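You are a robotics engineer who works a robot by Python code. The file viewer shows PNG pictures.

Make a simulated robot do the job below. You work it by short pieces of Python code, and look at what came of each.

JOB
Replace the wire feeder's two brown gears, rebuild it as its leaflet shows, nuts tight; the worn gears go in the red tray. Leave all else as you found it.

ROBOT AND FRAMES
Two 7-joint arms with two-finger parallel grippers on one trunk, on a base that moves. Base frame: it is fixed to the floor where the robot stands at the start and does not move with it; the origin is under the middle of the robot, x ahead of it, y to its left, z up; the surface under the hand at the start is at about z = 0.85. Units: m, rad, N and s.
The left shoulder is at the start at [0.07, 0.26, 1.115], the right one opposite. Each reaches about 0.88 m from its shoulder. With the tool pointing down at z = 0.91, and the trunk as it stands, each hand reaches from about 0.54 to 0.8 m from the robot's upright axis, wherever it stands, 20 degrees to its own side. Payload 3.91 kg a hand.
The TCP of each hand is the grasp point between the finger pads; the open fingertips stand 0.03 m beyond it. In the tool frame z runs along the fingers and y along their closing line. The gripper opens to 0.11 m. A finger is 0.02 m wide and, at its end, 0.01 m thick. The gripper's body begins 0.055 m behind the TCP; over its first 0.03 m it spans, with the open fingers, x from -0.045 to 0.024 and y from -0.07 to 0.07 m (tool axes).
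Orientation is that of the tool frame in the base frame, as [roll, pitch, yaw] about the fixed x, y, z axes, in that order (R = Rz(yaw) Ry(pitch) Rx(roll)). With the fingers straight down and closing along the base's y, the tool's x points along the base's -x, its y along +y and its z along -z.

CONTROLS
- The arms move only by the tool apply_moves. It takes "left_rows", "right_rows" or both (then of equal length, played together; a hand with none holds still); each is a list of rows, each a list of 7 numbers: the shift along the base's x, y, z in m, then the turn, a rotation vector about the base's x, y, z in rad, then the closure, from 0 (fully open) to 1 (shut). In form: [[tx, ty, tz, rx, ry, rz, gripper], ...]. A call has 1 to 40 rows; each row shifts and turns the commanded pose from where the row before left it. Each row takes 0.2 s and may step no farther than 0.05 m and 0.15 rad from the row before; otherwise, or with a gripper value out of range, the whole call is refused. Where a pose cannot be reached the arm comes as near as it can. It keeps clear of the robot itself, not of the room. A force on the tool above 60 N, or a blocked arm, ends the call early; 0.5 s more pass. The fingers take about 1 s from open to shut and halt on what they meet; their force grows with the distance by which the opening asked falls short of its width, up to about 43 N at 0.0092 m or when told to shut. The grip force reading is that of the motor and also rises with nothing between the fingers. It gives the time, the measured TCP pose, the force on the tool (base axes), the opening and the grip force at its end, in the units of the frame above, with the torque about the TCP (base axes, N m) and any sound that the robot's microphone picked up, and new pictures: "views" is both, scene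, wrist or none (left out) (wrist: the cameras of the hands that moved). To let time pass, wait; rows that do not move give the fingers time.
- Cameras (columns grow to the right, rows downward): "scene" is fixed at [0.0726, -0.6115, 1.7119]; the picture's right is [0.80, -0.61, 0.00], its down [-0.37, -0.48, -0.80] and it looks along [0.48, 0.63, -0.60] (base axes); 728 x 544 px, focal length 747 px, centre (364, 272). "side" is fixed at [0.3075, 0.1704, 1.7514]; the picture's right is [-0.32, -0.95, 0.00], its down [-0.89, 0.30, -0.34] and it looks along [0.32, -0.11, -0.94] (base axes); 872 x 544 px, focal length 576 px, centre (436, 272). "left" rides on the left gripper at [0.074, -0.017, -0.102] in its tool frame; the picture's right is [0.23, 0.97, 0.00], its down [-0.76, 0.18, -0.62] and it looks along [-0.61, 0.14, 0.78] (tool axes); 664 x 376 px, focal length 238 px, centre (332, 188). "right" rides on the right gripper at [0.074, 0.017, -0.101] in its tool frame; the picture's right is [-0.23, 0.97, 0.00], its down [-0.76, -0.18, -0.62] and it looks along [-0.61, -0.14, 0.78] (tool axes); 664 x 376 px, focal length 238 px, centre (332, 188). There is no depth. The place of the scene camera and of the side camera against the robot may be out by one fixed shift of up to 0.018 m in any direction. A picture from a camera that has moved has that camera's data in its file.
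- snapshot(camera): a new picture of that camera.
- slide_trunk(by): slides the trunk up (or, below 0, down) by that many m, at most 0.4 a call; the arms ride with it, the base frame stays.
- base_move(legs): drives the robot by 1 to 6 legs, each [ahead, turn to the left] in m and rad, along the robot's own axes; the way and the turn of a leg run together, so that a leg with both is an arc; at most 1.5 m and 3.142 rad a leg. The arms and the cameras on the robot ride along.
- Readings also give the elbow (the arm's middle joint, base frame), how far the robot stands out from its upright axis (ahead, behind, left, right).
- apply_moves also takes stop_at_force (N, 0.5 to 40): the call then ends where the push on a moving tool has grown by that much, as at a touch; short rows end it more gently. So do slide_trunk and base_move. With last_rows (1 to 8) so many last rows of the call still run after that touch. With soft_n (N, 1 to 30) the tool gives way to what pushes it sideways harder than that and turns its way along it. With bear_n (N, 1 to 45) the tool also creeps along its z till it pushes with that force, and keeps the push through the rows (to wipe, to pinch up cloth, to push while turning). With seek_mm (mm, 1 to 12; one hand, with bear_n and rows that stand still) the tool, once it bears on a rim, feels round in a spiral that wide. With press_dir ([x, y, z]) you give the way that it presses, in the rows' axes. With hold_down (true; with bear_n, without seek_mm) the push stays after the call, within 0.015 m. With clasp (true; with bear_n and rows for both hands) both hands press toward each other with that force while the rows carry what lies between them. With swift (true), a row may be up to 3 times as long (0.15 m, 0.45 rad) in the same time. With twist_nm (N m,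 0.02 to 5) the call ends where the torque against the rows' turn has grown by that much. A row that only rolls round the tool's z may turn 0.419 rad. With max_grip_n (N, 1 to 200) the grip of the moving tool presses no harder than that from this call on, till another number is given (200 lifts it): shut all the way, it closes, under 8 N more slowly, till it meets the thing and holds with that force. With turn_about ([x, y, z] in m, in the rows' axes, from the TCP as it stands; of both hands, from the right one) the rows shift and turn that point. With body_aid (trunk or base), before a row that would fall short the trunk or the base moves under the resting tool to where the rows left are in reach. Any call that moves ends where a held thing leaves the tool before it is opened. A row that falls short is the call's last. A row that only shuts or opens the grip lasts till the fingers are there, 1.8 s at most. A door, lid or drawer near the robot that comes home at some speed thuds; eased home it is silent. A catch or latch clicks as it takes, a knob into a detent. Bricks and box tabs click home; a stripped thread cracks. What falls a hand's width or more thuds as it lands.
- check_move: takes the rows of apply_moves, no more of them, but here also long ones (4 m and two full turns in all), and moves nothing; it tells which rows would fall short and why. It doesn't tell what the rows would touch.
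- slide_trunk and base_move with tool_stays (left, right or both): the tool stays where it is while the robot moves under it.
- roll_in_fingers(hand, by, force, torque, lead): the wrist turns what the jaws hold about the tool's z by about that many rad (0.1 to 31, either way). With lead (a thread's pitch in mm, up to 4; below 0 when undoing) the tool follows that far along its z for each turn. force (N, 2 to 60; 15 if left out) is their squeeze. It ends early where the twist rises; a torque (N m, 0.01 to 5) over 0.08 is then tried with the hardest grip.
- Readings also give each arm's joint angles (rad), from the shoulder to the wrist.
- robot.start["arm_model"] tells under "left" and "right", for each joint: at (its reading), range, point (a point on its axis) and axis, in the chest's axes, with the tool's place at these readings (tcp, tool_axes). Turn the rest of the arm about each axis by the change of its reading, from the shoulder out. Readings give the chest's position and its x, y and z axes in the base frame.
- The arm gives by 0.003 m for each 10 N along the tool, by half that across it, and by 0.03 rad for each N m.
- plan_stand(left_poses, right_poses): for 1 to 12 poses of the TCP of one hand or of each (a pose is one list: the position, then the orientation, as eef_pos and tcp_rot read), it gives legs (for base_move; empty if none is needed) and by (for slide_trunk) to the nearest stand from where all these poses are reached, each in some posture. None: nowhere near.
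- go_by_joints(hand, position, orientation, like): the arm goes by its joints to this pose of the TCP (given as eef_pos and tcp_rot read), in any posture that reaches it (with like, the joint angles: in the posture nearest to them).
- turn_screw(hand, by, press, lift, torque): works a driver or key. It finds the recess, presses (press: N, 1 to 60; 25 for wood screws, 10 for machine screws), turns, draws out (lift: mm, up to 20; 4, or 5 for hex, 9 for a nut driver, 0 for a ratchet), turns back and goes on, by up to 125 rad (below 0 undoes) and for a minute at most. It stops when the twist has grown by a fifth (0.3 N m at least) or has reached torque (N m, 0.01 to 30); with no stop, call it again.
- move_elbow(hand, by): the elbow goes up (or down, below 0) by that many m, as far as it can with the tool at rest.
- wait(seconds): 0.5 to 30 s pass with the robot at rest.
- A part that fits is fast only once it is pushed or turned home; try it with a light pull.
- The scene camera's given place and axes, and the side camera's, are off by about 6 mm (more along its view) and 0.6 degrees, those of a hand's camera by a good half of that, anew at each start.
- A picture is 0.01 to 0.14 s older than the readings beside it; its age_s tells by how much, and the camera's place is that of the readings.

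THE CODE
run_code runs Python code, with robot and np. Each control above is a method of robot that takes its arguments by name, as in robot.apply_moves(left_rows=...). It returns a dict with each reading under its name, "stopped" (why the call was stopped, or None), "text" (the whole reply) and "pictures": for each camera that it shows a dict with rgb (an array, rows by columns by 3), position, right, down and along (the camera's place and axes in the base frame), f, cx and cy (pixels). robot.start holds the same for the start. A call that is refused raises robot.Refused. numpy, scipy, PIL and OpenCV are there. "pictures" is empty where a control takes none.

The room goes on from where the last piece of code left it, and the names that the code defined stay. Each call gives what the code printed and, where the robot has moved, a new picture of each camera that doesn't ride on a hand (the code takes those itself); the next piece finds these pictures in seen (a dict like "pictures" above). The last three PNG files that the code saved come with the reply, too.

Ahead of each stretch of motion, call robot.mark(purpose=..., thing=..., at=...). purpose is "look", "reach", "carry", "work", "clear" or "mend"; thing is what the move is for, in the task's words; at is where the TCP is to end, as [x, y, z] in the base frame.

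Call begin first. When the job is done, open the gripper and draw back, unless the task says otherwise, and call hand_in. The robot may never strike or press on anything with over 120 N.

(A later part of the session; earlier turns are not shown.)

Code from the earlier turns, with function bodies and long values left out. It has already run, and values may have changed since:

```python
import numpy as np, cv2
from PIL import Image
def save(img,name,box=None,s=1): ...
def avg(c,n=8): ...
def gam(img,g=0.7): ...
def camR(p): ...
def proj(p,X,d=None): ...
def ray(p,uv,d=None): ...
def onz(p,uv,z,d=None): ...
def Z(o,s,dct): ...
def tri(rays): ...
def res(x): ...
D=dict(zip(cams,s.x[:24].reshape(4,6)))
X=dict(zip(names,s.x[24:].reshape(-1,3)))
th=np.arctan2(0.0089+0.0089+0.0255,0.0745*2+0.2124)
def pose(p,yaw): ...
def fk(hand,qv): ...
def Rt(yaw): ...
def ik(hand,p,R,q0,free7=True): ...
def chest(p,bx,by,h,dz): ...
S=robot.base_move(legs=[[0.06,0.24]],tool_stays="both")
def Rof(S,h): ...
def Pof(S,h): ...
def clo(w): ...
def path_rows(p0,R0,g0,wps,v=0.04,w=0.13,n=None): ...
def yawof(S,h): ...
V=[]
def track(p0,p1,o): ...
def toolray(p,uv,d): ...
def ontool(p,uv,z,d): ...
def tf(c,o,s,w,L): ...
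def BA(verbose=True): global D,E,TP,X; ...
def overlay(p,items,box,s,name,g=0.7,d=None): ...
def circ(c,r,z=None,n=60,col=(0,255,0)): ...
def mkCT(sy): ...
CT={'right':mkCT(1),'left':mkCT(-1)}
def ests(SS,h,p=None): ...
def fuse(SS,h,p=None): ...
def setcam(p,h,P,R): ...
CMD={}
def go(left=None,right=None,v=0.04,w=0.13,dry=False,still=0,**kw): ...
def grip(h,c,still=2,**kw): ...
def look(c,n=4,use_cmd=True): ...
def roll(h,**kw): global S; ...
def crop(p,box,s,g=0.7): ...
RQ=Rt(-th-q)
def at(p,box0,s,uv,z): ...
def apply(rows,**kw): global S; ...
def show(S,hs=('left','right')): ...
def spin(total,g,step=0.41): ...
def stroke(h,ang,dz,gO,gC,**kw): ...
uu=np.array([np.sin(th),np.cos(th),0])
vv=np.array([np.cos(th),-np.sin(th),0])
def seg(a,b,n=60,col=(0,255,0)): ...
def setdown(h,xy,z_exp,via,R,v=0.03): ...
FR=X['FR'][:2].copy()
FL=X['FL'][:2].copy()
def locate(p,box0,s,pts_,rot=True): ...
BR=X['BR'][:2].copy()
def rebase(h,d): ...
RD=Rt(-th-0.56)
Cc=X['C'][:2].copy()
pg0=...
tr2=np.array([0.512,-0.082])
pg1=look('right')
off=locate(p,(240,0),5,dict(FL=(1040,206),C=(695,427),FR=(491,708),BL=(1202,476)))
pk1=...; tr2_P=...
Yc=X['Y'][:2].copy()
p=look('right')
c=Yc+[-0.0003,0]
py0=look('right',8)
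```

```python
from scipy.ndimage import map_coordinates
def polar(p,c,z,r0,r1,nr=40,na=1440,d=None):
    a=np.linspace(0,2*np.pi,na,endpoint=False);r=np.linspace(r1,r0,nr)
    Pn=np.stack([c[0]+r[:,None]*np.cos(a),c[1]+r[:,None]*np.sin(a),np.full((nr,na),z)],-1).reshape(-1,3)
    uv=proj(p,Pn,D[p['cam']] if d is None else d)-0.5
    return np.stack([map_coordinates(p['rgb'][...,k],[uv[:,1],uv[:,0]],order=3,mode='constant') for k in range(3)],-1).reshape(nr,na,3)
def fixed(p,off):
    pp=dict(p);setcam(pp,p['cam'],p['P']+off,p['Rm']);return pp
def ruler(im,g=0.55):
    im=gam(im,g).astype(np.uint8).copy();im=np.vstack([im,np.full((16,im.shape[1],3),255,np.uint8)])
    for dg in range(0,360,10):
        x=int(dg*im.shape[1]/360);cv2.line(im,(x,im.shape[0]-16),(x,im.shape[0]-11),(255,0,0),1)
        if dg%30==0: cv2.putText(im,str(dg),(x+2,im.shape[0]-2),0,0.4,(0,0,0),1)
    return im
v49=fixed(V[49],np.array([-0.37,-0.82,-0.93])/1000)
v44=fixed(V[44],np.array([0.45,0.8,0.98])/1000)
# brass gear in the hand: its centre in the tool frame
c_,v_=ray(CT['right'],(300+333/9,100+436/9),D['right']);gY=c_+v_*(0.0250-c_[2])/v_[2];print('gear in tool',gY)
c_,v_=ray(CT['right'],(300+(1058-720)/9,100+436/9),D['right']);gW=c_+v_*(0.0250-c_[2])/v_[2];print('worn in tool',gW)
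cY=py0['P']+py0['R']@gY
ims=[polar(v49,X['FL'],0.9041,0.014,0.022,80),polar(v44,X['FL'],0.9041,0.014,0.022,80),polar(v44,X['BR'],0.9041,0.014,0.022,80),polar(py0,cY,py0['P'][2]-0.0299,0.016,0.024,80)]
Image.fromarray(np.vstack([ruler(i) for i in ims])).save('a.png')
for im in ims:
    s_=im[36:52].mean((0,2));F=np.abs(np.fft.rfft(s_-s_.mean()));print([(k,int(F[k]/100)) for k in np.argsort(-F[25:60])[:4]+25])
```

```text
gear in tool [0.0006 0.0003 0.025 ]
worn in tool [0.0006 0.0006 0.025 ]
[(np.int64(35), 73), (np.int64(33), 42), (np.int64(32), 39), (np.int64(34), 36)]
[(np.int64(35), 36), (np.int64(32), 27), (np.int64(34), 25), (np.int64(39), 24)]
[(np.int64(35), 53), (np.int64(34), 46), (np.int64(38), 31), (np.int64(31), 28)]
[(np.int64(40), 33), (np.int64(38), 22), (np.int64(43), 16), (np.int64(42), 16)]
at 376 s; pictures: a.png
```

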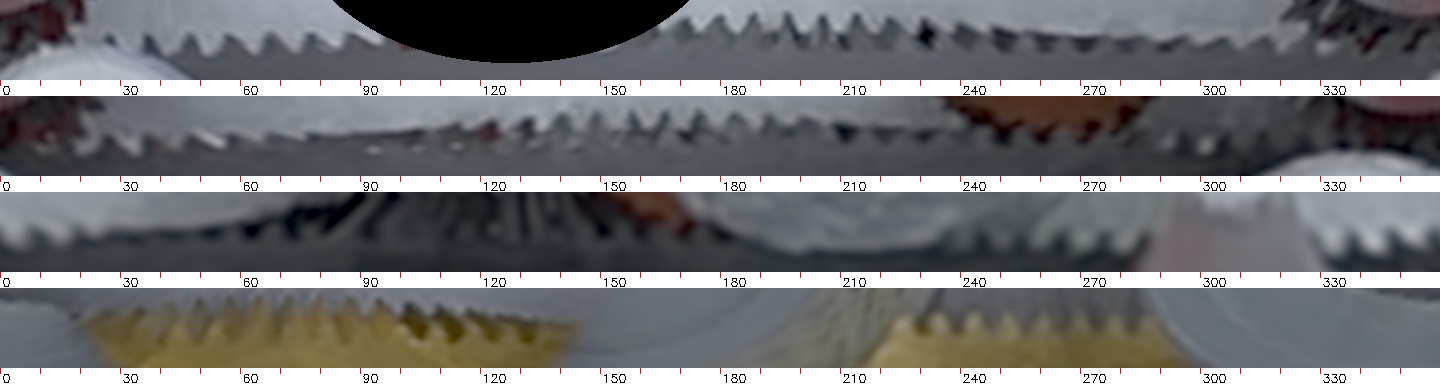

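```python
from scipy.ndimage import gaussian_filter1d
def phase(p,c,z,N,rr,a0,a1,feat):
    im=polar(p,c,z,rr[0],rr[1],8);s_=feat(im).mean(0);s_=s_-gaussian_filter1d(s_,1440/N*0.6,mode='wrap')
    a=np.arange(1440)*0.25;m=((a-a0)%360)<((a1-a0)%360);w_=np.zeros(1440);w_[np.where(m)[0][np.argsort((a[m]-a0)%360)]]=np.hanning(m.sum())**0.5
    zc=(s_*w_*np.exp(1j*N*np.radians(a))).sum()/w_.sum()
    return round(float(np.degrees(np.angle(zc))/N%(360/N)),2),round(float(abs(zc)),1)
dark=lambda im:-im.mean(-1);yel=lambda im:im[...,0]-im[...,2]
print('FL pitch',360/35)
for a0,a1 in((32,90),(170,220),(285,320)): print(' v49',a0,a1,phase(v49,X['FL'],0.9041,35,(0.0168,0.0180),a0,a1,dark))
for a0,a1 in((25,70),(135,200)): print(' v44',a0,a1,phase(v44,X['FL'],0.9041,35,(0.0168,0.0180),a0,a1,dark),phase(v44,X['FL'],0.8955,35,(0.0172,0.0185),a0,a1,dark))
print('BR')
for a0,a1 in((235,285),(328,20)): print(' v44',a0,a1,phase(v44,X['BR'],0.9041,35,(0.0168,0.0180),a0,a1,dark))
print('Y')
for a0,a1 in((225,290),(40,110)): print(a0,a1,phase(py0,cY,py0['P'][2]-0.0299,40,(0.0193,0.0206),a0,a1,yel))
cY2=np.r_[Yc+[-0.0003,0],0]
for a0,a1 in((170,230),(230,320),(40,130)): print('pre',a0,a1,phase(V[53],cY2,0.875,40,(0.0193,0.0206),a0,a1,yel))
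print('dir C->FL',np.degrees(np.arctan2(*(FL-Cc)[::-1])),'FR->BR',np.degrees(np.arctan2(*(BR-FR)[::-1])))
```

```text
FL pitch 10.285714285714286
 v49 32 90 (6.34, 16.5)
 v49 170 220 (5.5, 3.4)
 v49 285 320 (6.41, 5.6)
 v44 25 70 (7.13, 12.1) (9.02, 0.5)
 v44 135 200 (6.89, 2.1) (2.73, 12.5)
BR
 v44 235 285 (8.36, 7.8)
 v44 328 20 (8.98, 17.5)
Y
225 290 (0.09, 2.9)
40 110 (0.78, 0.5)
pre 170 230 (0.58, 3.0)
pre 230 320 (0.61, 2.6)
pre 40 130 (0.52, 2.2)
dir C->FL 83.05837886563228 FR->BR -7.312568767239315
at 376 s; pictures: none, as the robot has not moved
```

```python
brown=lambda im:im[...,0]-im[...,2]
for a0,a1 in((285,20),(100,200)): print('worn C',a0,a1,phase(v44,X['C'],0.9041,40,(0.0190,0.0202),a0,a1,brown))
for a0,a1 in((220,330),(90,200)): print('worn FR',a0,a1,phase(v49,X['FR'],0.9041,35,(0.0168,0.018),a0,a1,brown))
RY=Rt(-th-0.53)
robot.mark(purpose="carry",thing="new brass gear",at=[Cc[0],Cc[1],0.934])
c=CMD['right'][0][:2].copy()
go(right=[((*c,0.93),RQ,None),((0.635,-0.08,0.975),Rt(-th-1.35),None),((0.585,0.04,0.998),Rt(-th-0.85),None),((Cc[0]+0.003,Cc[1]-0.003,0.985),RY,None),((*Cc,0.975),RY,None),((*Cc,0.953),RY,None)],v=0.03,still=2)
p=look('right',6)
overlay(p,[circ(X[k],0.003) for k in('FL','BL','FR','BR')],(250,40,450,230),6,'a.png',g=0.7)
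```

```text
worn C 285 20 (5.06, 0.7)
worn C 100 200 (5.4, 1.1)
worn FR 220 330 (8.55, 0.4)
worn FR 90 200 (1.94, 0.9)
right cmd [0.5254 0.1083 0.953 ] d mm [ 1.6 -0.9 -1.4] rot [ 0.     0.003 -0.001] yaw -0.530 F [0.2, 0.31, -1.2] T [0.02, -0.02, 0.02] w 0.021 gf 28.9 q [ 2.09  0.01 -1.95  1.73 -1.12  0.46 -2.1 ]
  t 379.2 []
view 55 right meas-cmd [ 1.8 -0.9 -0.9]
at 379 s; pictures: scene, side, a.png
```

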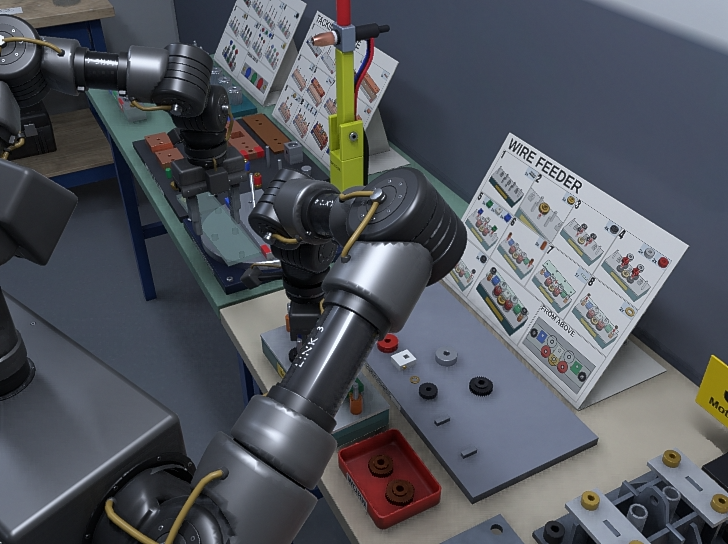

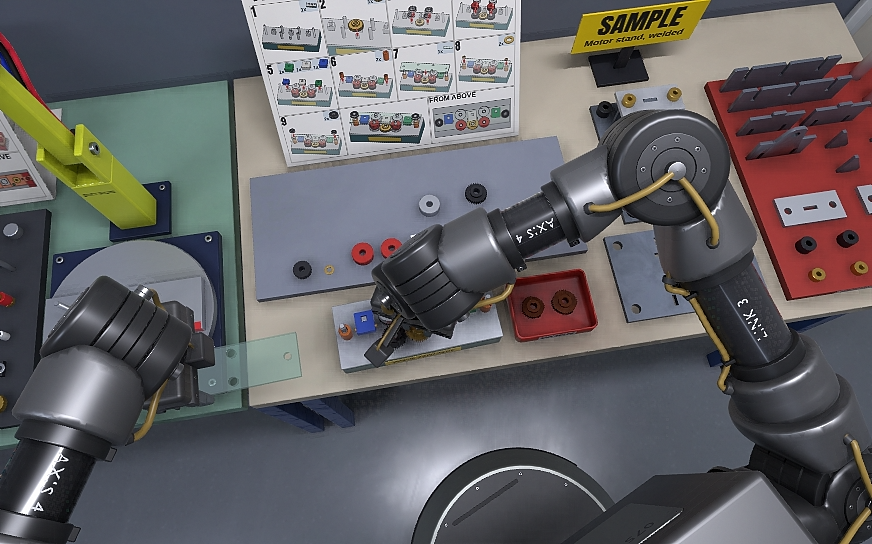

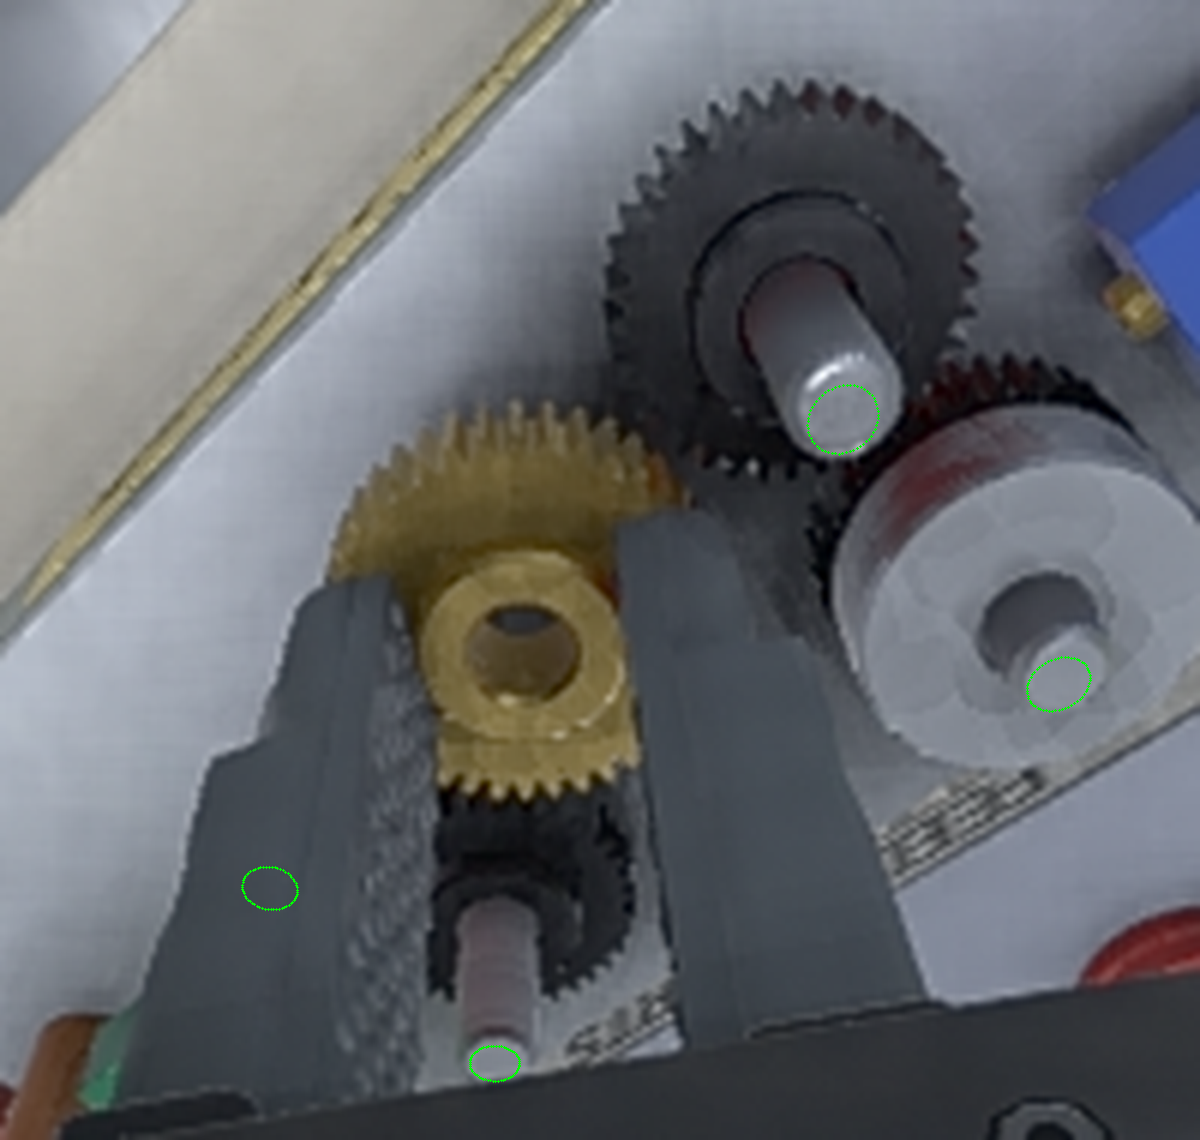

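```python
off=locate(p,(250,40),6,dict(FL=(846,410),BL=(1067,677),BR=(496,1063)))
c_,v_=ray(CT['right'],(250+522/6,40+651/6),D['right']);gY=c_+v_*(0.0250-c_[2])/v_[2];print(gY)
now=p['P']+off+p['Rm']@(gY+[0,0,0.014]);print('gear bottom centre - shaft',(now-X['C'])*1000)
o0=locate(pg0,(270,70),5,dict(FL=(635,263),C=(340,393)))
print('ref seated',(pg0['P']+o0+pg0['Rm']@gW-X['C'])*1000)
overlay(fixed(pg1,pg1['Pm']-pg1['P']),[circ(X[k],0.003) for k in('FL','BL','FR','BR')],(250,40,450,230),6,'a.png',g=0.7)
```

```text
offset mm [ 0.95 -1.01 -1.07] meas said [ 1.77 -0.86 -0.88] rot [-0.      0.     -0.0004] res px [ 0.2 -0.2 -0.2  0.2 -0.1 -0. ]
[0.0006 0.0003 0.025 ]
gear bottom centre - shaft [ 0.5468 -0.4251  4.4855]
offset mm [-0.47 -0.21  0.75] meas said [-0.07 -0.66  0.4 ] rot [ 0.0001  0.0003 -0.0004] res px [ 0.3  0.2 -0.5 -0.2]
ref seated [-0.5219  0.6476  1.6204]
at 379 s; pictures: a.png
```

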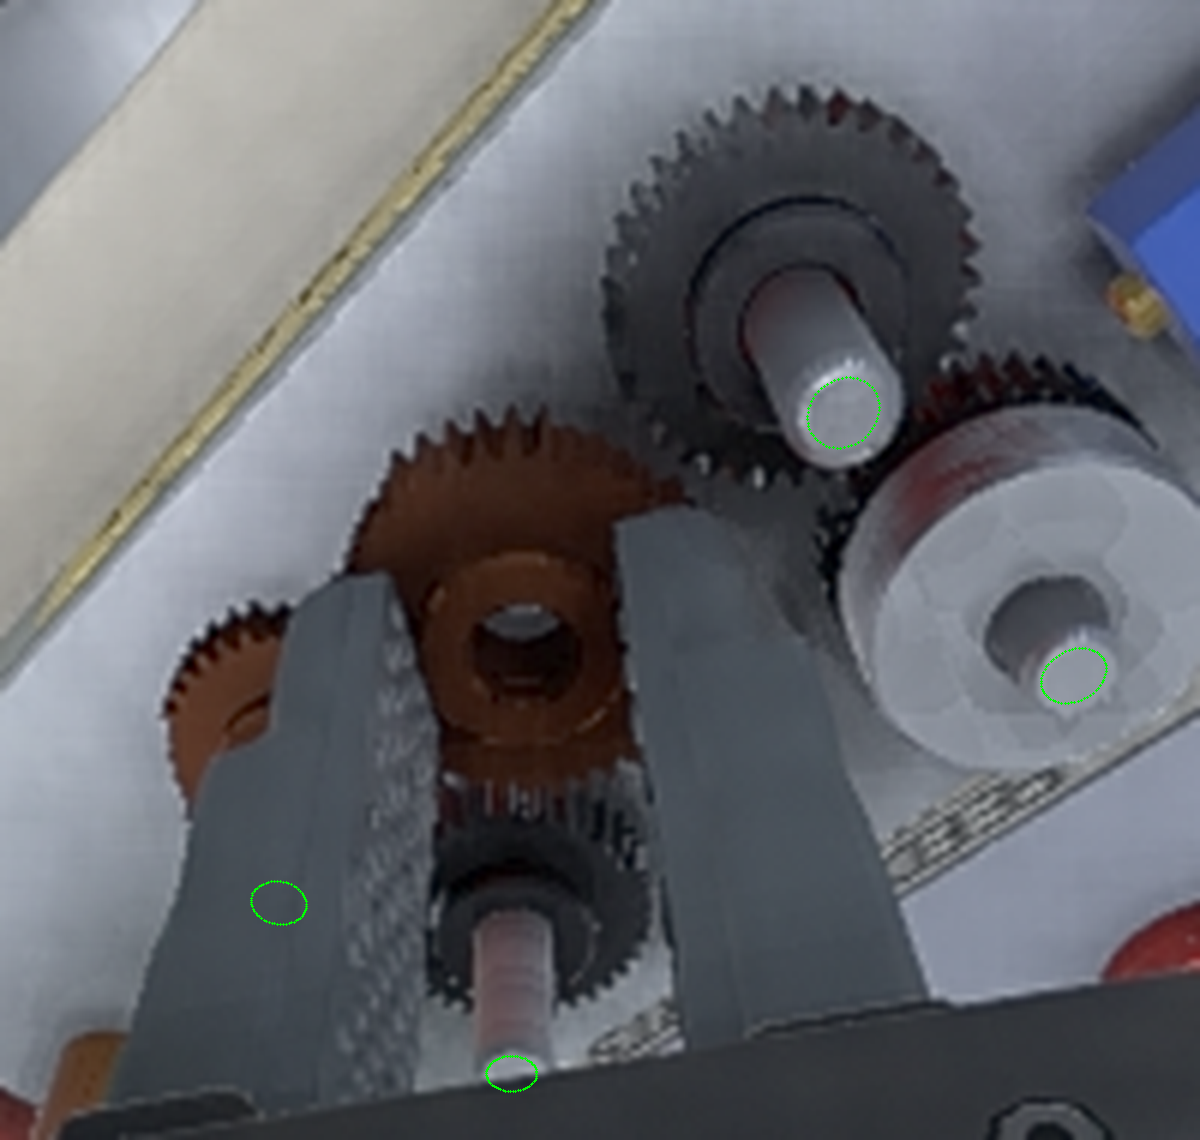

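```python
rebase('right',off)
go(right=[((*Cc,0.9505),RY,None),((*Cc,0.9315),RY,None)],v=0.003,stop_at_force=5)
p=look('right',6)
Image.fromarray(np.hstack([crop(p,(270,70,410,220),5),crop(pg0,(270,70,410,220),5)])).save('a.png')
```

```text
right cmd [0.5254 0.1083 0.9344] d mm [ 0.  -0.  -0.1] rot [ 0.     0.003 -0.001] yaw -0.530 F [0.6, 0.1, -0.6] T [0.0, -0.01, 0.03] w 0.021 gf 28.7 q [ 2.06  0.   -1.96  1.74 -1.11  0.42 -2.09]
  t 381.8 ["stopped in row 9 (right hand): the force on the tool changed by as much as was asked; the commanded pose now lies on the row's line, as far along as t"]
view 56 right meas-cmd [0.3 0.3 0.4]
at 382 s; pictures: scene, side, a.png
```

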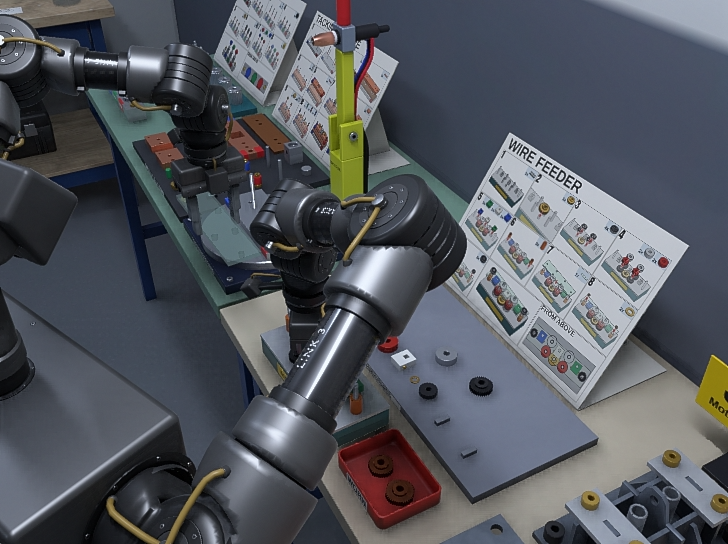

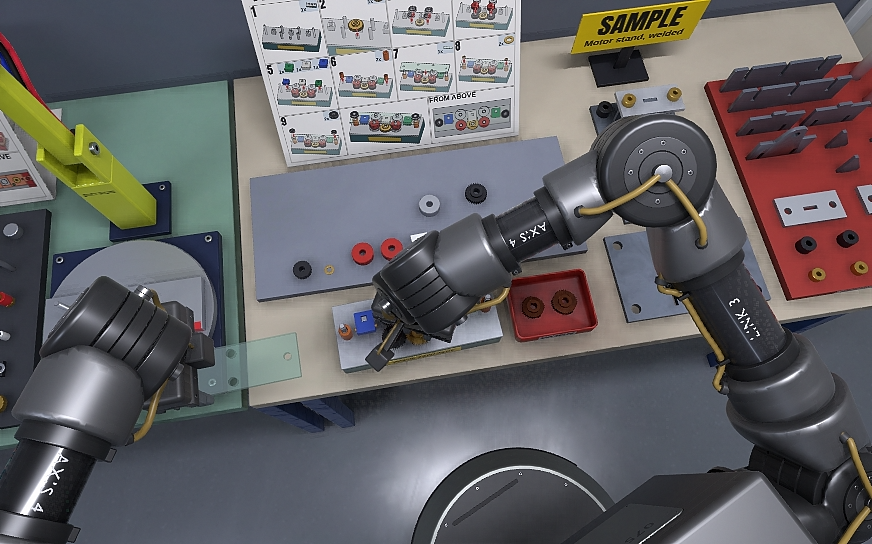

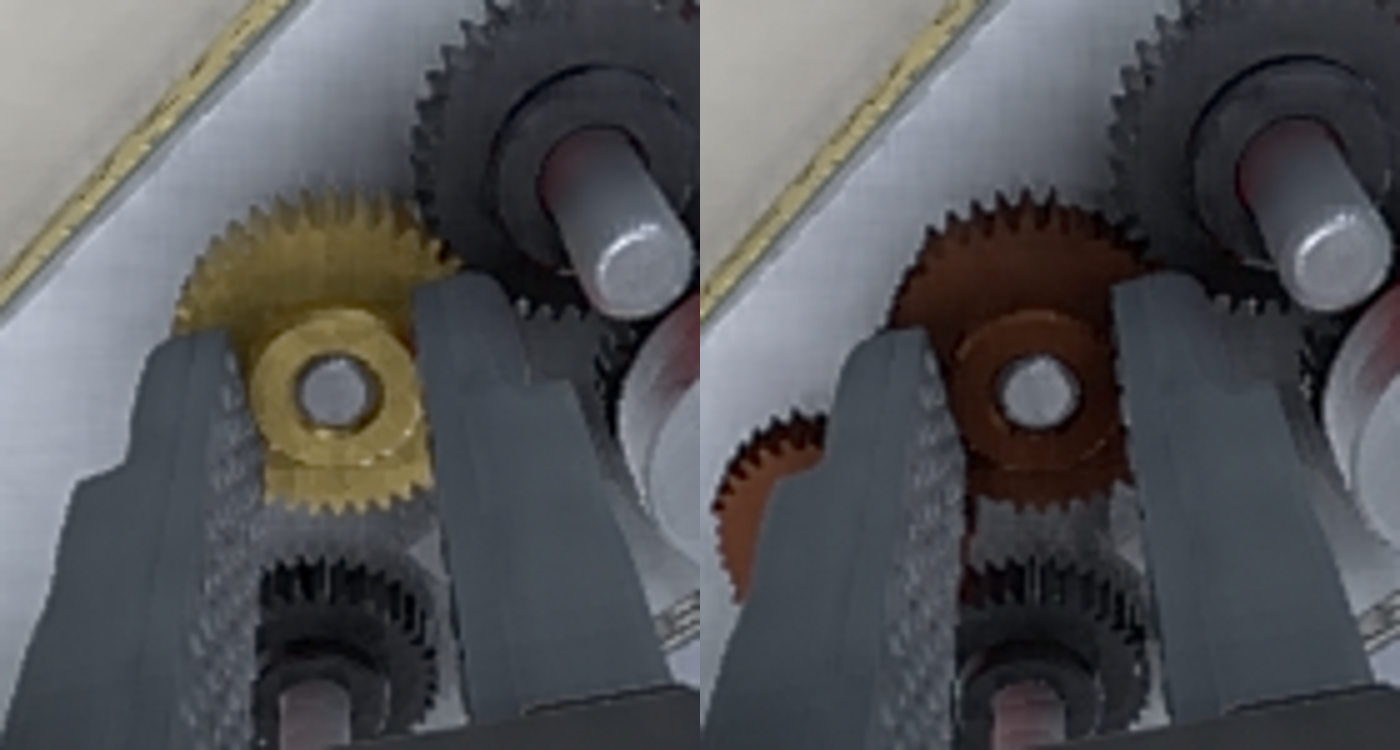

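```python
v56=fixed(V[56],locate(V[56],(270,70),5,dict(FL=(640,272),C=(336,392))))
v55=fixed(V[55],off)
v40=fixed(V[40],np.array([0.14,0.87,-0.92])/1000)
v50=fixed(V[50],locate(V[50],(270,70),5,dict(FR=(337,503),C=(588,163))))
ims=[polar(v50,X['FR'],0.9041,0.014,0.022,100),polar(v49,X['FR'],0.9041,0.014,0.022,100),polar(v44,X['BR'],0.9041,0.014,0.022,100),polar(v55,X['BR'],0.9041,0.014,0.022,100),polar(v56,X['C'],0.9041,0.016,0.024,100),polar(v56,X['FL'],0.9041,0.014,0.022,100)]
Image.fromarray(np.vstack([ruler(i,0.5) for i in ims])).save('a.png')
print('worn FR v50',phase(v50,X['FR'],0.9041,35,(0.0168,0.018),290,345,brown),phase(v50,X['FR'],0.8955,35,(0.0172,0.0183),150,210,dark))
print('BR v55',phase(v55,X['BR'],0.9041,35,(0.0168,0.018),335,25,dark),'v44',phase(v44,X['BR'],0.9041,35,(0.0168,0.018),328,20,dark),phase(v44,X['BR'],0.9041,35,(0.0168,0.018),235,285,dark))
print('Y v56',phase(v56,X['C'],0.9041,40,(0.0193,0.0206),285,350,yel),'FL',phase(v56,X['FL'],0.9041,35,(0.0168,0.018),290,330,dark))
```

```text
offset mm [-0.13 -0.04  0.55] meas said [0.32 0.31 0.4 ] rot [-0.      0.0001 -0.0001] res px [ 0.1  0.1 -0.2 -0.1]
offset mm [ 0.14 -0.59 -0.02] meas said [ 0.3  -0.19  0.68] rot [-0.0002  0.0001  0.0001] res px [ 0.3 -0.1 -0.3  0.1]
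worn FR v50 (6.28, 0.9) (3.93, 11.1)
BR v55 (8.25, 8.7) v44 (8.98, 17.5) (8.36, 7.8)
Y v56 (5.44, 4.3) FL (9.43, 7.0)
at 382 s; pictures: a.png
```

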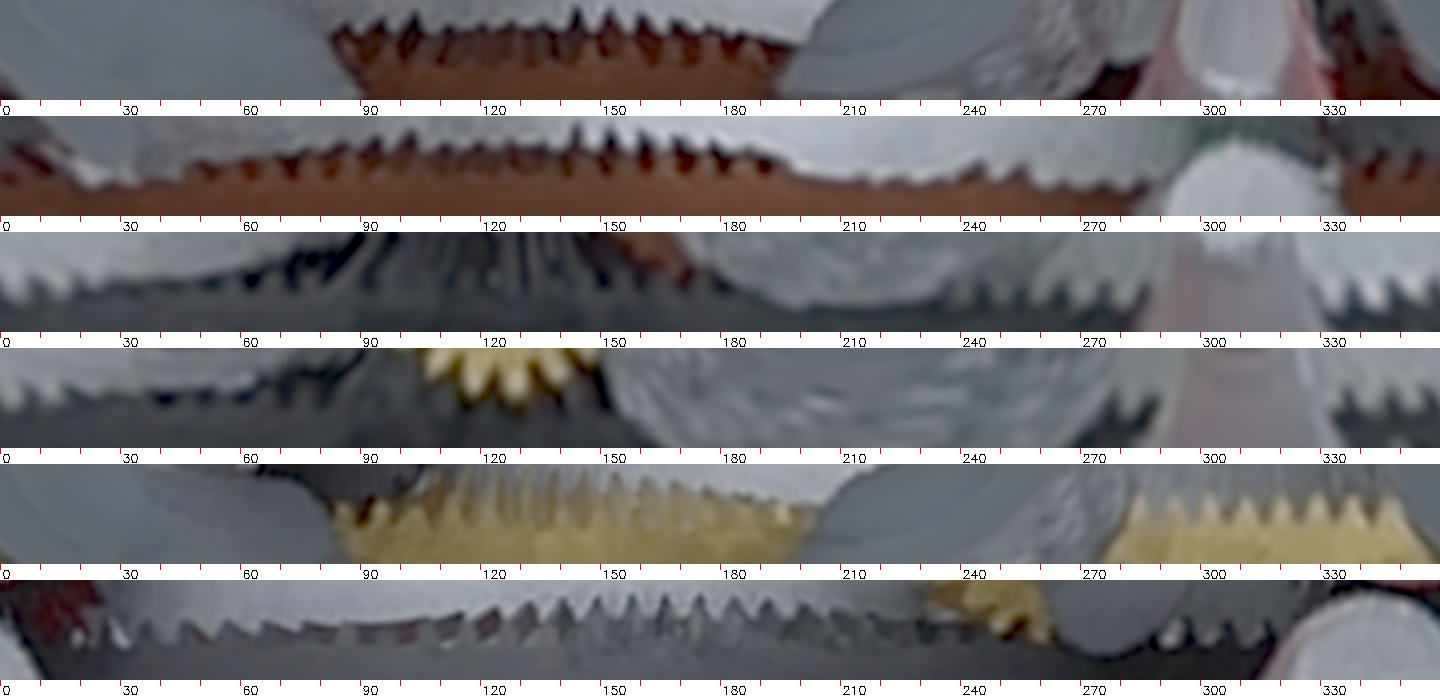

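```python
robot.mark(purpose="work",thing="new brass gear",at=[Cc[0],Cc[1],0.934])
RY2=Rt(-th-0.53+0.045)
go(right=[((*Cc,0.9338),RY2,None)],still=1)
pys=look('right')
robot.mark(purpose="clear",thing="new brass gear",at=[Cc[0],Cc[1],0.97])
grip('right',clo(0.030),still=0)
go(right=[((*Cc,0.968),RY2,None)],v=0.025)
p=look('right');pyu=p
overlay(p,[circ(X[k],0.003) for k in('FL','BL','FR','BR','C')],(220,20,470,230),5,'a.png',g=0.7)
Kc=np.array([0.7335,-0.0615])
robot.mark(purpose="reach",thing="new black gear",at=[Kc[0],Kc[1],0.905])
go(right=[((0.55,0.092,0.985),Rt(-th-0.6),clo(0.034)),((0.68,-0.018,0.975),Rt(-th-1.3),None),((*Kc,0.94),RQ,None),((*Kc,0.92),RQ,None)],v=0.035,still=2)
p=look('right')
overlay(p,[circ(Kc,0.0105,0.879),circ(Kc,0.0185,0.875,n=100)],(280,80,400,190),10,'b.png',g=0.5)
```

```text
right cmd [0.5254 0.1083 0.9338] d mm [ 0.  -0.1  0.4] rot [-0.     0.002 -0.005] yaw -0.485 F [0.5, -1.3, 0.4] T [-0.06, -0.06, -0.02] w 0.021 gf 28.7 q [ 2.06  0.   -1.97  1.74 -1.1   0.42 -2.13]
  t 382.3 []
view 57 right meas-cmd [0.1 0.2 0.6]
right cmd [0.5254 0.1083 0.9338] d mm [0.1 0.5 0.1] rot [-0.002  0.002 -0.003] yaw -0.485 F [0.26, -0.41, 0.33] T [-0.02, -0.02, 0.0] w 0.0299 gf 0.0 q [ 2.06  0.   -1.97  1.73 -1.1   0.42 -2.13]
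  t 383.1 []
right cmd [0.5254 0.1083 0.968 ] d mm [ 0.8 -0.1  0. ] rot [-0.002  0.003 -0.003] yaw -0.485 F [-0.1, -0.2, -0.2] T [0.02, 0.02, -0.02] w 0.0299 gf 0.2 q [ 2.12  0.01 -1.94  1.72 -1.13  0.49 -2.15]
  t 384.2 []
view 58 right meas-cmd [0.7 0.1 0.9]
right cmd [ 0.7335 -0.0615  0.92  ] d mm [ 0.7  0.3 -0.4] rot [ 0.001  0.004 -0.004] yaw -1.571 F [-0.12, 0.08, 0.17] T [0.01, -0.02, 0.01] w 0.0339 gf 0.1 q [ 1.94  0.26 -2.17  1.19 -1.24  0.51 -1.88]
  t 387.2 []
view 59 right meas-cmd [ 0.5  0.6 -0.3]
at 387 s; pictures: scene, side, a.png, b.png
```

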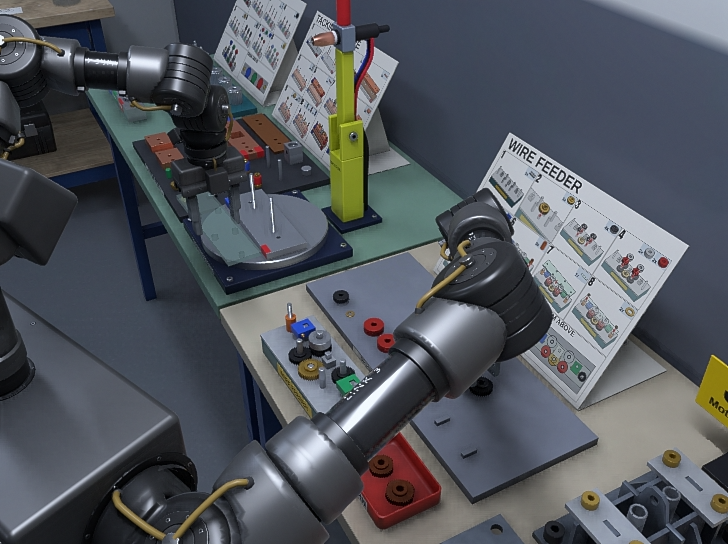

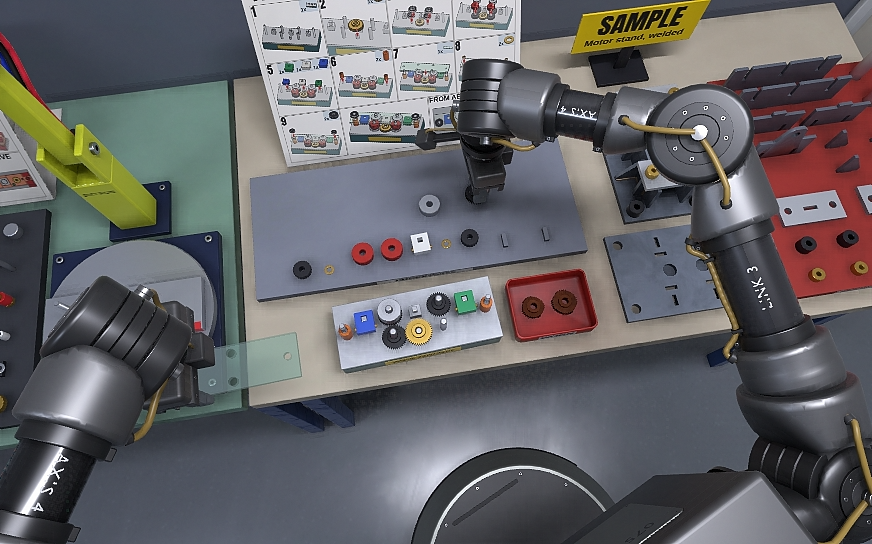

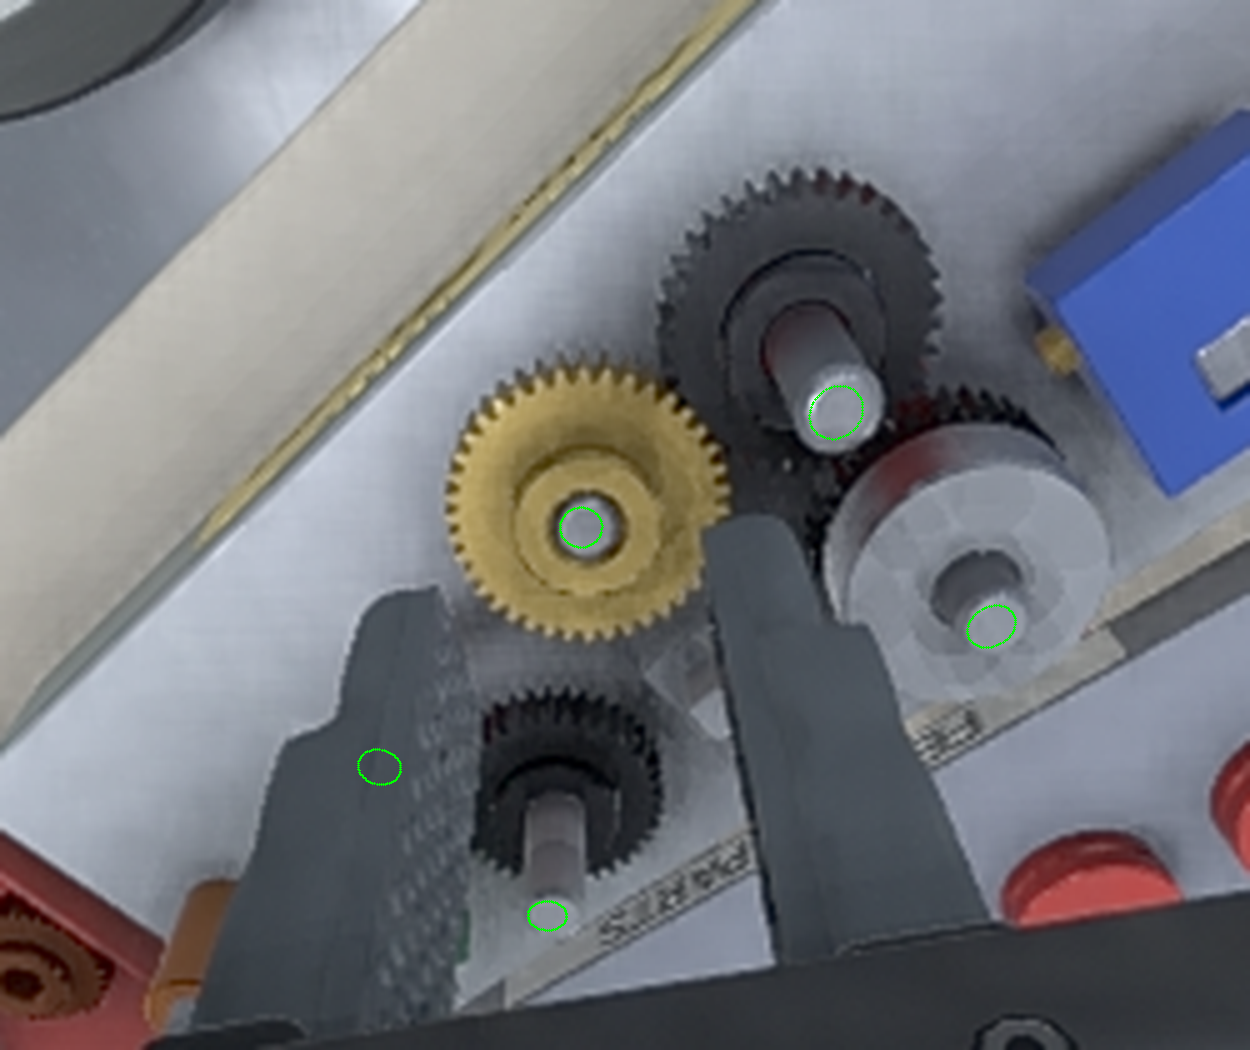

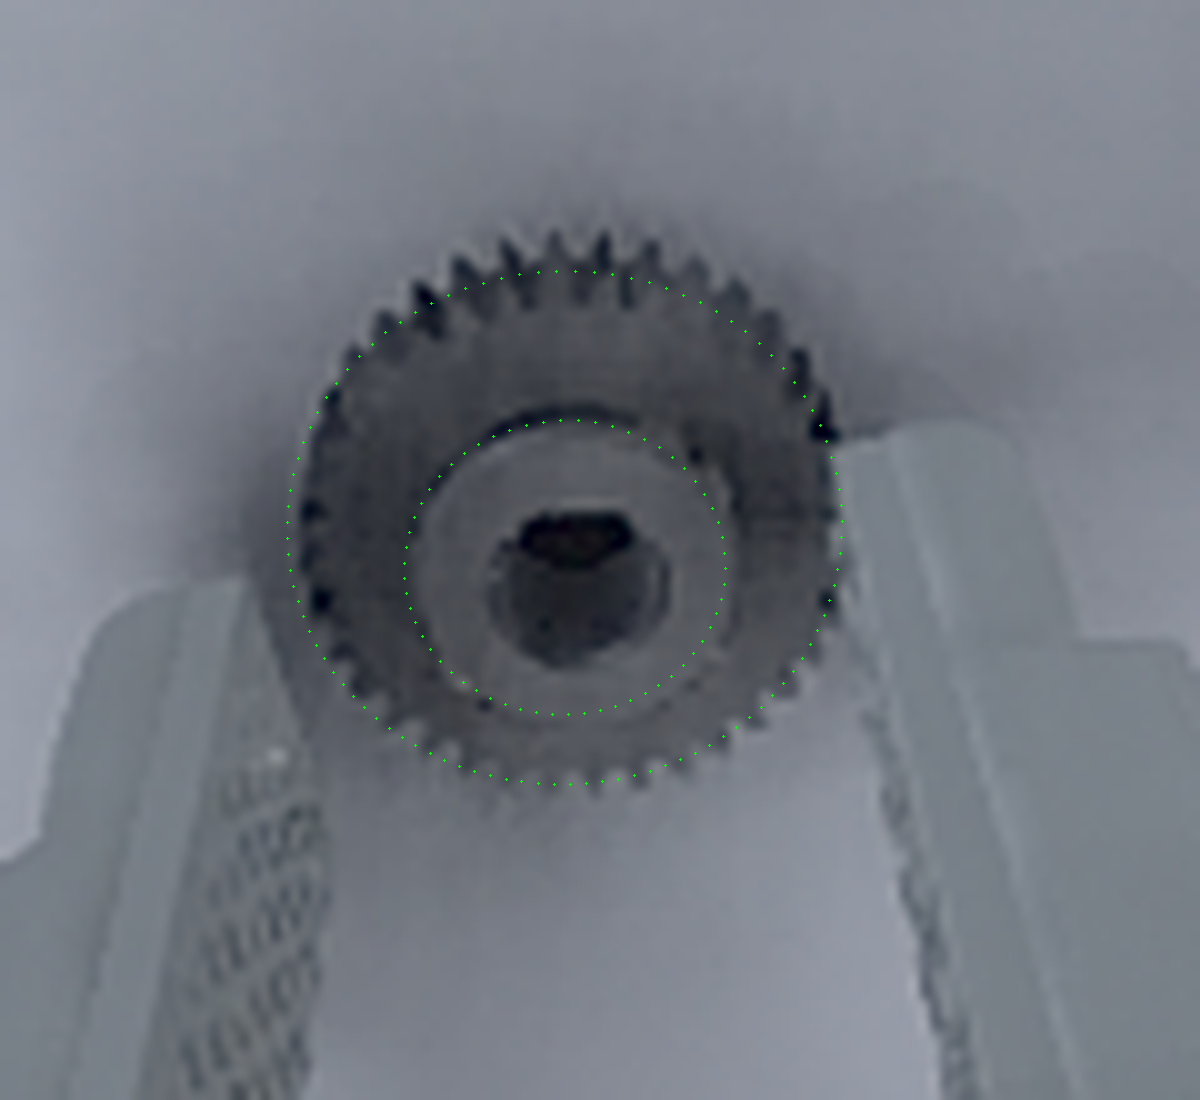

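```python
t=at(p,(280,80),10,(577,580),0.8797);print(t)
apply({'right':[[float(t[0]-Kc[0]),float(t[1]-Kc[1]),-0.006,0,0,0,clo(0.028)],[0,0,-0.005,0,0,0,clo(0.028)]]})
go(right=[((*t[:2],0.899),RQ,None)],v=0.0025,stop_at_force=3)
grip('right',1.0,max_grip_n=30)
pk=look('right',8)
Image.fromarray(np.hstack([crop(pk,(300,100,380,185),9,0.45),crop(pk1,(300,100,380,185),9,0.5)])).save('a.png')
```

```text
[ 0.7342 -0.0619  0.8797]
right cmd [ 0.7342 -0.0619  0.909 ] d mm [ 0.1 -0.   0.5] rot [ 0.001  0.001 -0.003] yaw -1.571 F [0.2, -1.1, 0.1] T [0.03, 0.02, 0.01] w 0.028 gf 0.1 q [ 1.92  0.27 -2.17  1.19 -1.22  0.5  -1.87]
  t 388.1 []
right cmd [ 0.7342 -0.0619  0.9041] d mm [-0.3  0.1  0.1] rot [ 0.001  0.002 -0.002] yaw -1.571 F [0.8, -0.1, 0.8] T [0.01, -0.02, -0.04] w 0.028 gf 0.1 q [ 1.91  0.27 -2.17  1.19 -1.22  0.49 -1.87]
  t 389.6 ["stopped in row 5 (right hand): the force on the tool changed by as much as was asked; the commanded pose now lies on the row's line, as far along as t"]
right cmd [ 0.7342 -0.0619  0.9041] d mm [0.1 0.2 0.2] rot [ 0.     0.002 -0.003] yaw -1.571 F [-0.38, -0.34, 1.32] T [-0.02, -0.01, 0.05] w 0.0209 gf 27.2 q [ 1.91  0.27 -2.17  1.19 -1.22  0.49 -1.87]
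  t 390.7 []
view 60 right meas-cmd [0.3 0.7 0.8]
at 391 s; pictures: scene, side, a.png
```

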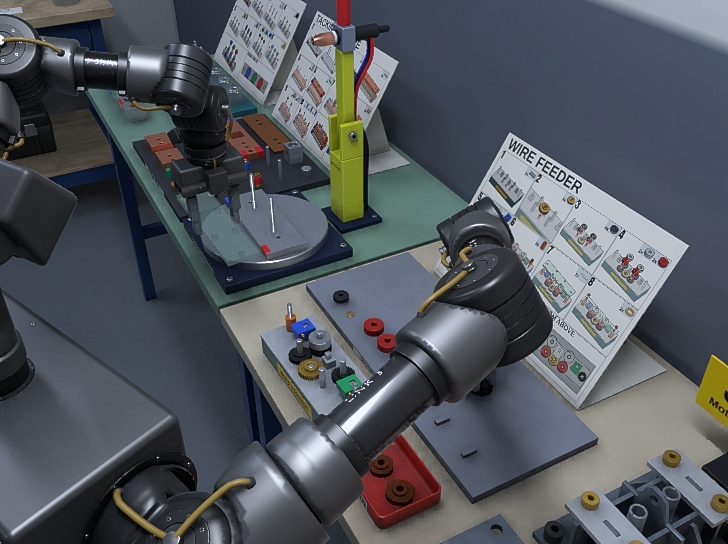

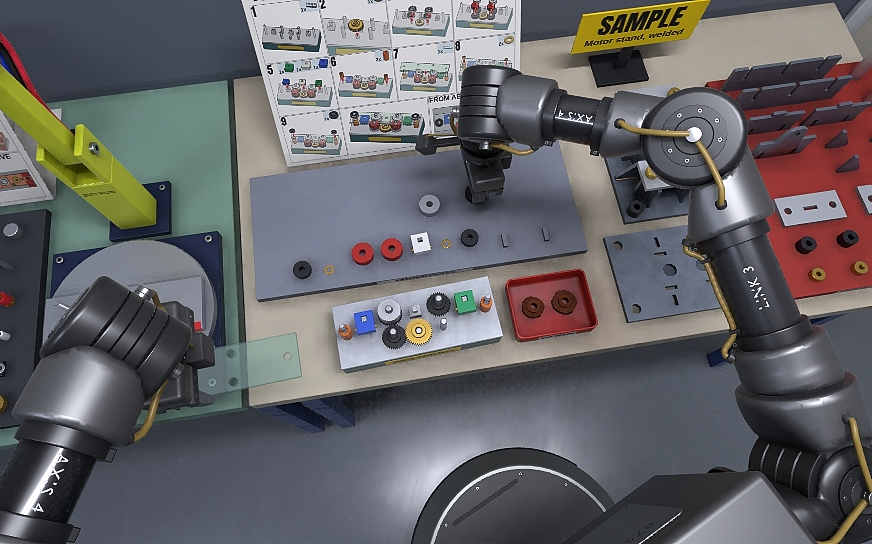

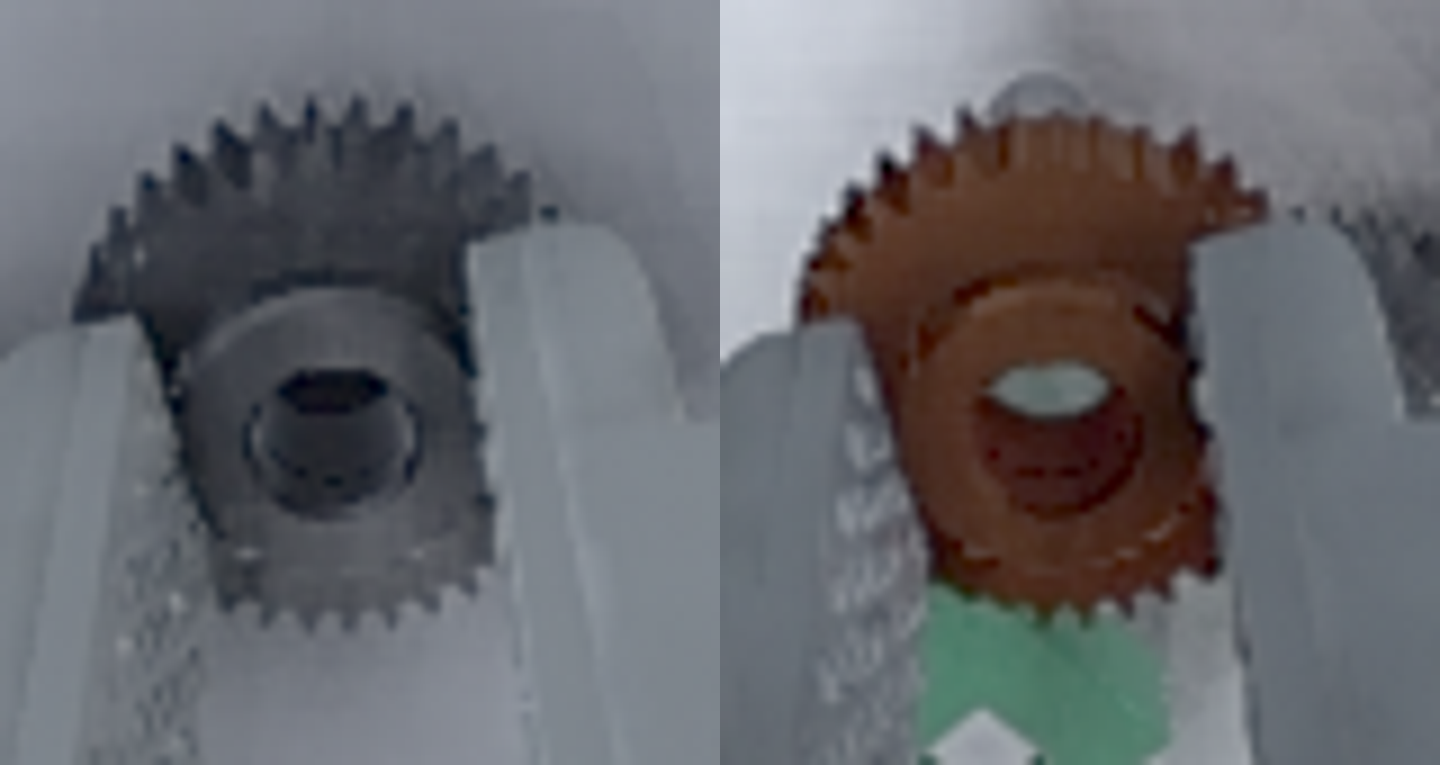

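```python
def inhand(pv,uv,zt):
    c_,v_=ray(CT[pv['cam']],uv,D[pv['cam']]);return c_+v_*(zt-c_[2])/v_[2]
gK=inhand(pk,(300+333/9,100+437/9),0.0258);gKw=inhand(pk1,(300+337/9,100+433/9),0.0258);print(gK,gKw)
cK=pk['P']+pk['R']@gK;zt=pk['P'][2]
print('K far',phase(pk,cK,zt-0.030,35,(0.0170,0.0182),228,295,dark),'near',phase(pk,cK,zt-0.0392,35,(0.0172,0.0185),35,130,dark))
cW=pk1['P']+pk1['R']@gKw;zw=pk1['P'][2]
print('worn far',phase(pk1,cW,zw-0.030,35,(0.0168,0.0180),300,350,brown),'near',phase(pk1,cW,zw-0.0392,35,(0.0170,0.0183),148,200,dark),phase(pk1,cW,zw-0.0392,35,(0.0170,0.0183),85,115,dark))
v58=fixed(V[58],locate(V[58],(220,20),5,dict(FL=(838,412),C=(587,528),BR=(552,916),BL=(996,624))))
print('brass',[phase(v58,X['C'],0.9041,40,(0.0193,0.0206),a0,a0+70,yel) for a0 in (110,170,230,290)])
print('BR',phase(v58,X['BR'],0.9041,35,(0.0168,0.018),330,30,dark),phase(v58,X['BR'],0.9041,35,(0.0168,0.018),262,290,dark),phase(v58,X['BR'],0.8950,35,(0.0172,0.0185),95,160,dark))
print('FL',phase(v58,X['FL'],0.9041,35,(0.0168,0.018),25,70,dark),phase(v58,X['FL'],0.8950,35,(0.0172,0.0185),130,200,dark),'before',phase(v44,X['FL'],0.9041,35,(0.0168,0.018),25,70,dark),phase(v44,X['FL'],0.8950,35,(0.0172,0.0185),130,200,dark))
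```

```text
[0.0001 0.0002 0.0258] [0.0004 0.0005 0.0258]
K far (7.7, 7.4) near (3.08, 7.9)
worn far (7.16, 1.7) near (4.98, 21.7) (4.6, 9.5)
offset mm [-0.36 -0.19  0.45] meas said [0.67 0.11 0.92] rot [ 0.0001  0.0003 -0.0005] res px [ 0.3 -0.  -0.4 -0.1  0.  -0.3 -0.2  0.3]
brass [(7.26, 3.8), (7.8, 3.4), (8.22, 3.4), (8.45, 2.8)]
BR (7.87, 8.2) (10.25, 9.7) (1.96, 6.4)
FL (6.41, 7.6) (2.53, 14.6) before (7.13, 12.1) (2.87, 13.0)
at 391 s; pictures: none, as the robot has not moved
```

```python
N=36
print('K far',phase(pk,cK,zt-0.030,N,(0.0170,0.0182),228,295,dark),'near',phase(pk,cK,zt-0.0392,N,(0.0172,0.0185),35,130,dark))
print('worn far',phase(pk1,cW,zw-0.030,N,(0.0168,0.0180),300,350,brown),'near',phase(pk1,cW,zw-0.0392,N,(0.0170,0.0183),148,200,dark),phase(pk1,cW,zw-0.0392,N,(0.0170,0.0183),85,115,dark))
for nm,vv_ in(('58',v58),('44',v44)):
    print(nm,'BR',phase(vv_,X['BR'],0.9041,N,(0.0168,0.018),330,30,dark),phase(vv_,X['BR'],0.9041,N,(0.0168,0.018),255,288,dark),phase(vv_,X['BR'],0.8950,N,(0.0172,0.0185),95,150,dark))
    print(nm,'FL',phase(vv_,X['FL'],0.9041,N,(0.0168,0.018),25,70,dark),phase(vv_,X['FL'],0.8950,N,(0.0172,0.0185),130,200,dark))
print('FL49',phase(v49,X['FL'],0.9041,N,(0.0168,0.018),32,90,dark),phase(v49,X['FL'],0.9041,N,(0.0168,0.018),285,320,dark),phase(v49,X['FL'],0.895,N,(0.0172,0.0185),170,230,dark))
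```

```text
K far (4.83, 7.8) near (5.38, 7.3)
worn far (5.96, 1.7) near (9.54, 21.0) (7.16, 9.1)
58 BR (7.49, 8.2) (7.65, 9.0) (5.24, 6.0)
58 FL (7.54, 7.4) (6.99, 14.5)
44 BR (8.71, 14.3) (5.71, 10.0) (6.58, 5.0)
44 FL (8.25, 11.7) (7.36, 13.7)
FL49 (7.84, 16.1) (4.7, 5.3) (6.2, 19.8)
at 391 s; pictures: none, as the robot has not moved
```

```python
def topview(p,c,z,half,n=600,g=0.45):
    a=np.linspace(-half,half,n);U,Vv=np.meshgrid(-a,-a)
    Pn=np.r_[c[:2],z]+U[...,None]*uu+Vv[...,None]*vv
    uv=proj(p,Pn.reshape(-1,3),D[p['cam']])-0.5
    im=np.stack([map_coordinates(p['rgb'][...,k],[uv[:,1],uv[:,0]],order=3) for k in range(3)],-1).reshape(n,n,3)
    return gam(im,g).astype(np.uint8)
m=(X['C']+X['FL'])/2
Image.fromarray(np.hstack([topview(v58,m,0.9041,0.016),topview(v44,m,0.9041,0.016)])).save('a.png')
Image.fromarray(np.hstack([topview(v40,m,0.9041,0.016),topview(v40,(X['C']+X['FR'])/2,0.9041,0.016)])).save('b.png')
```

```text
at 391 s; pictures: a.png, b.png
```

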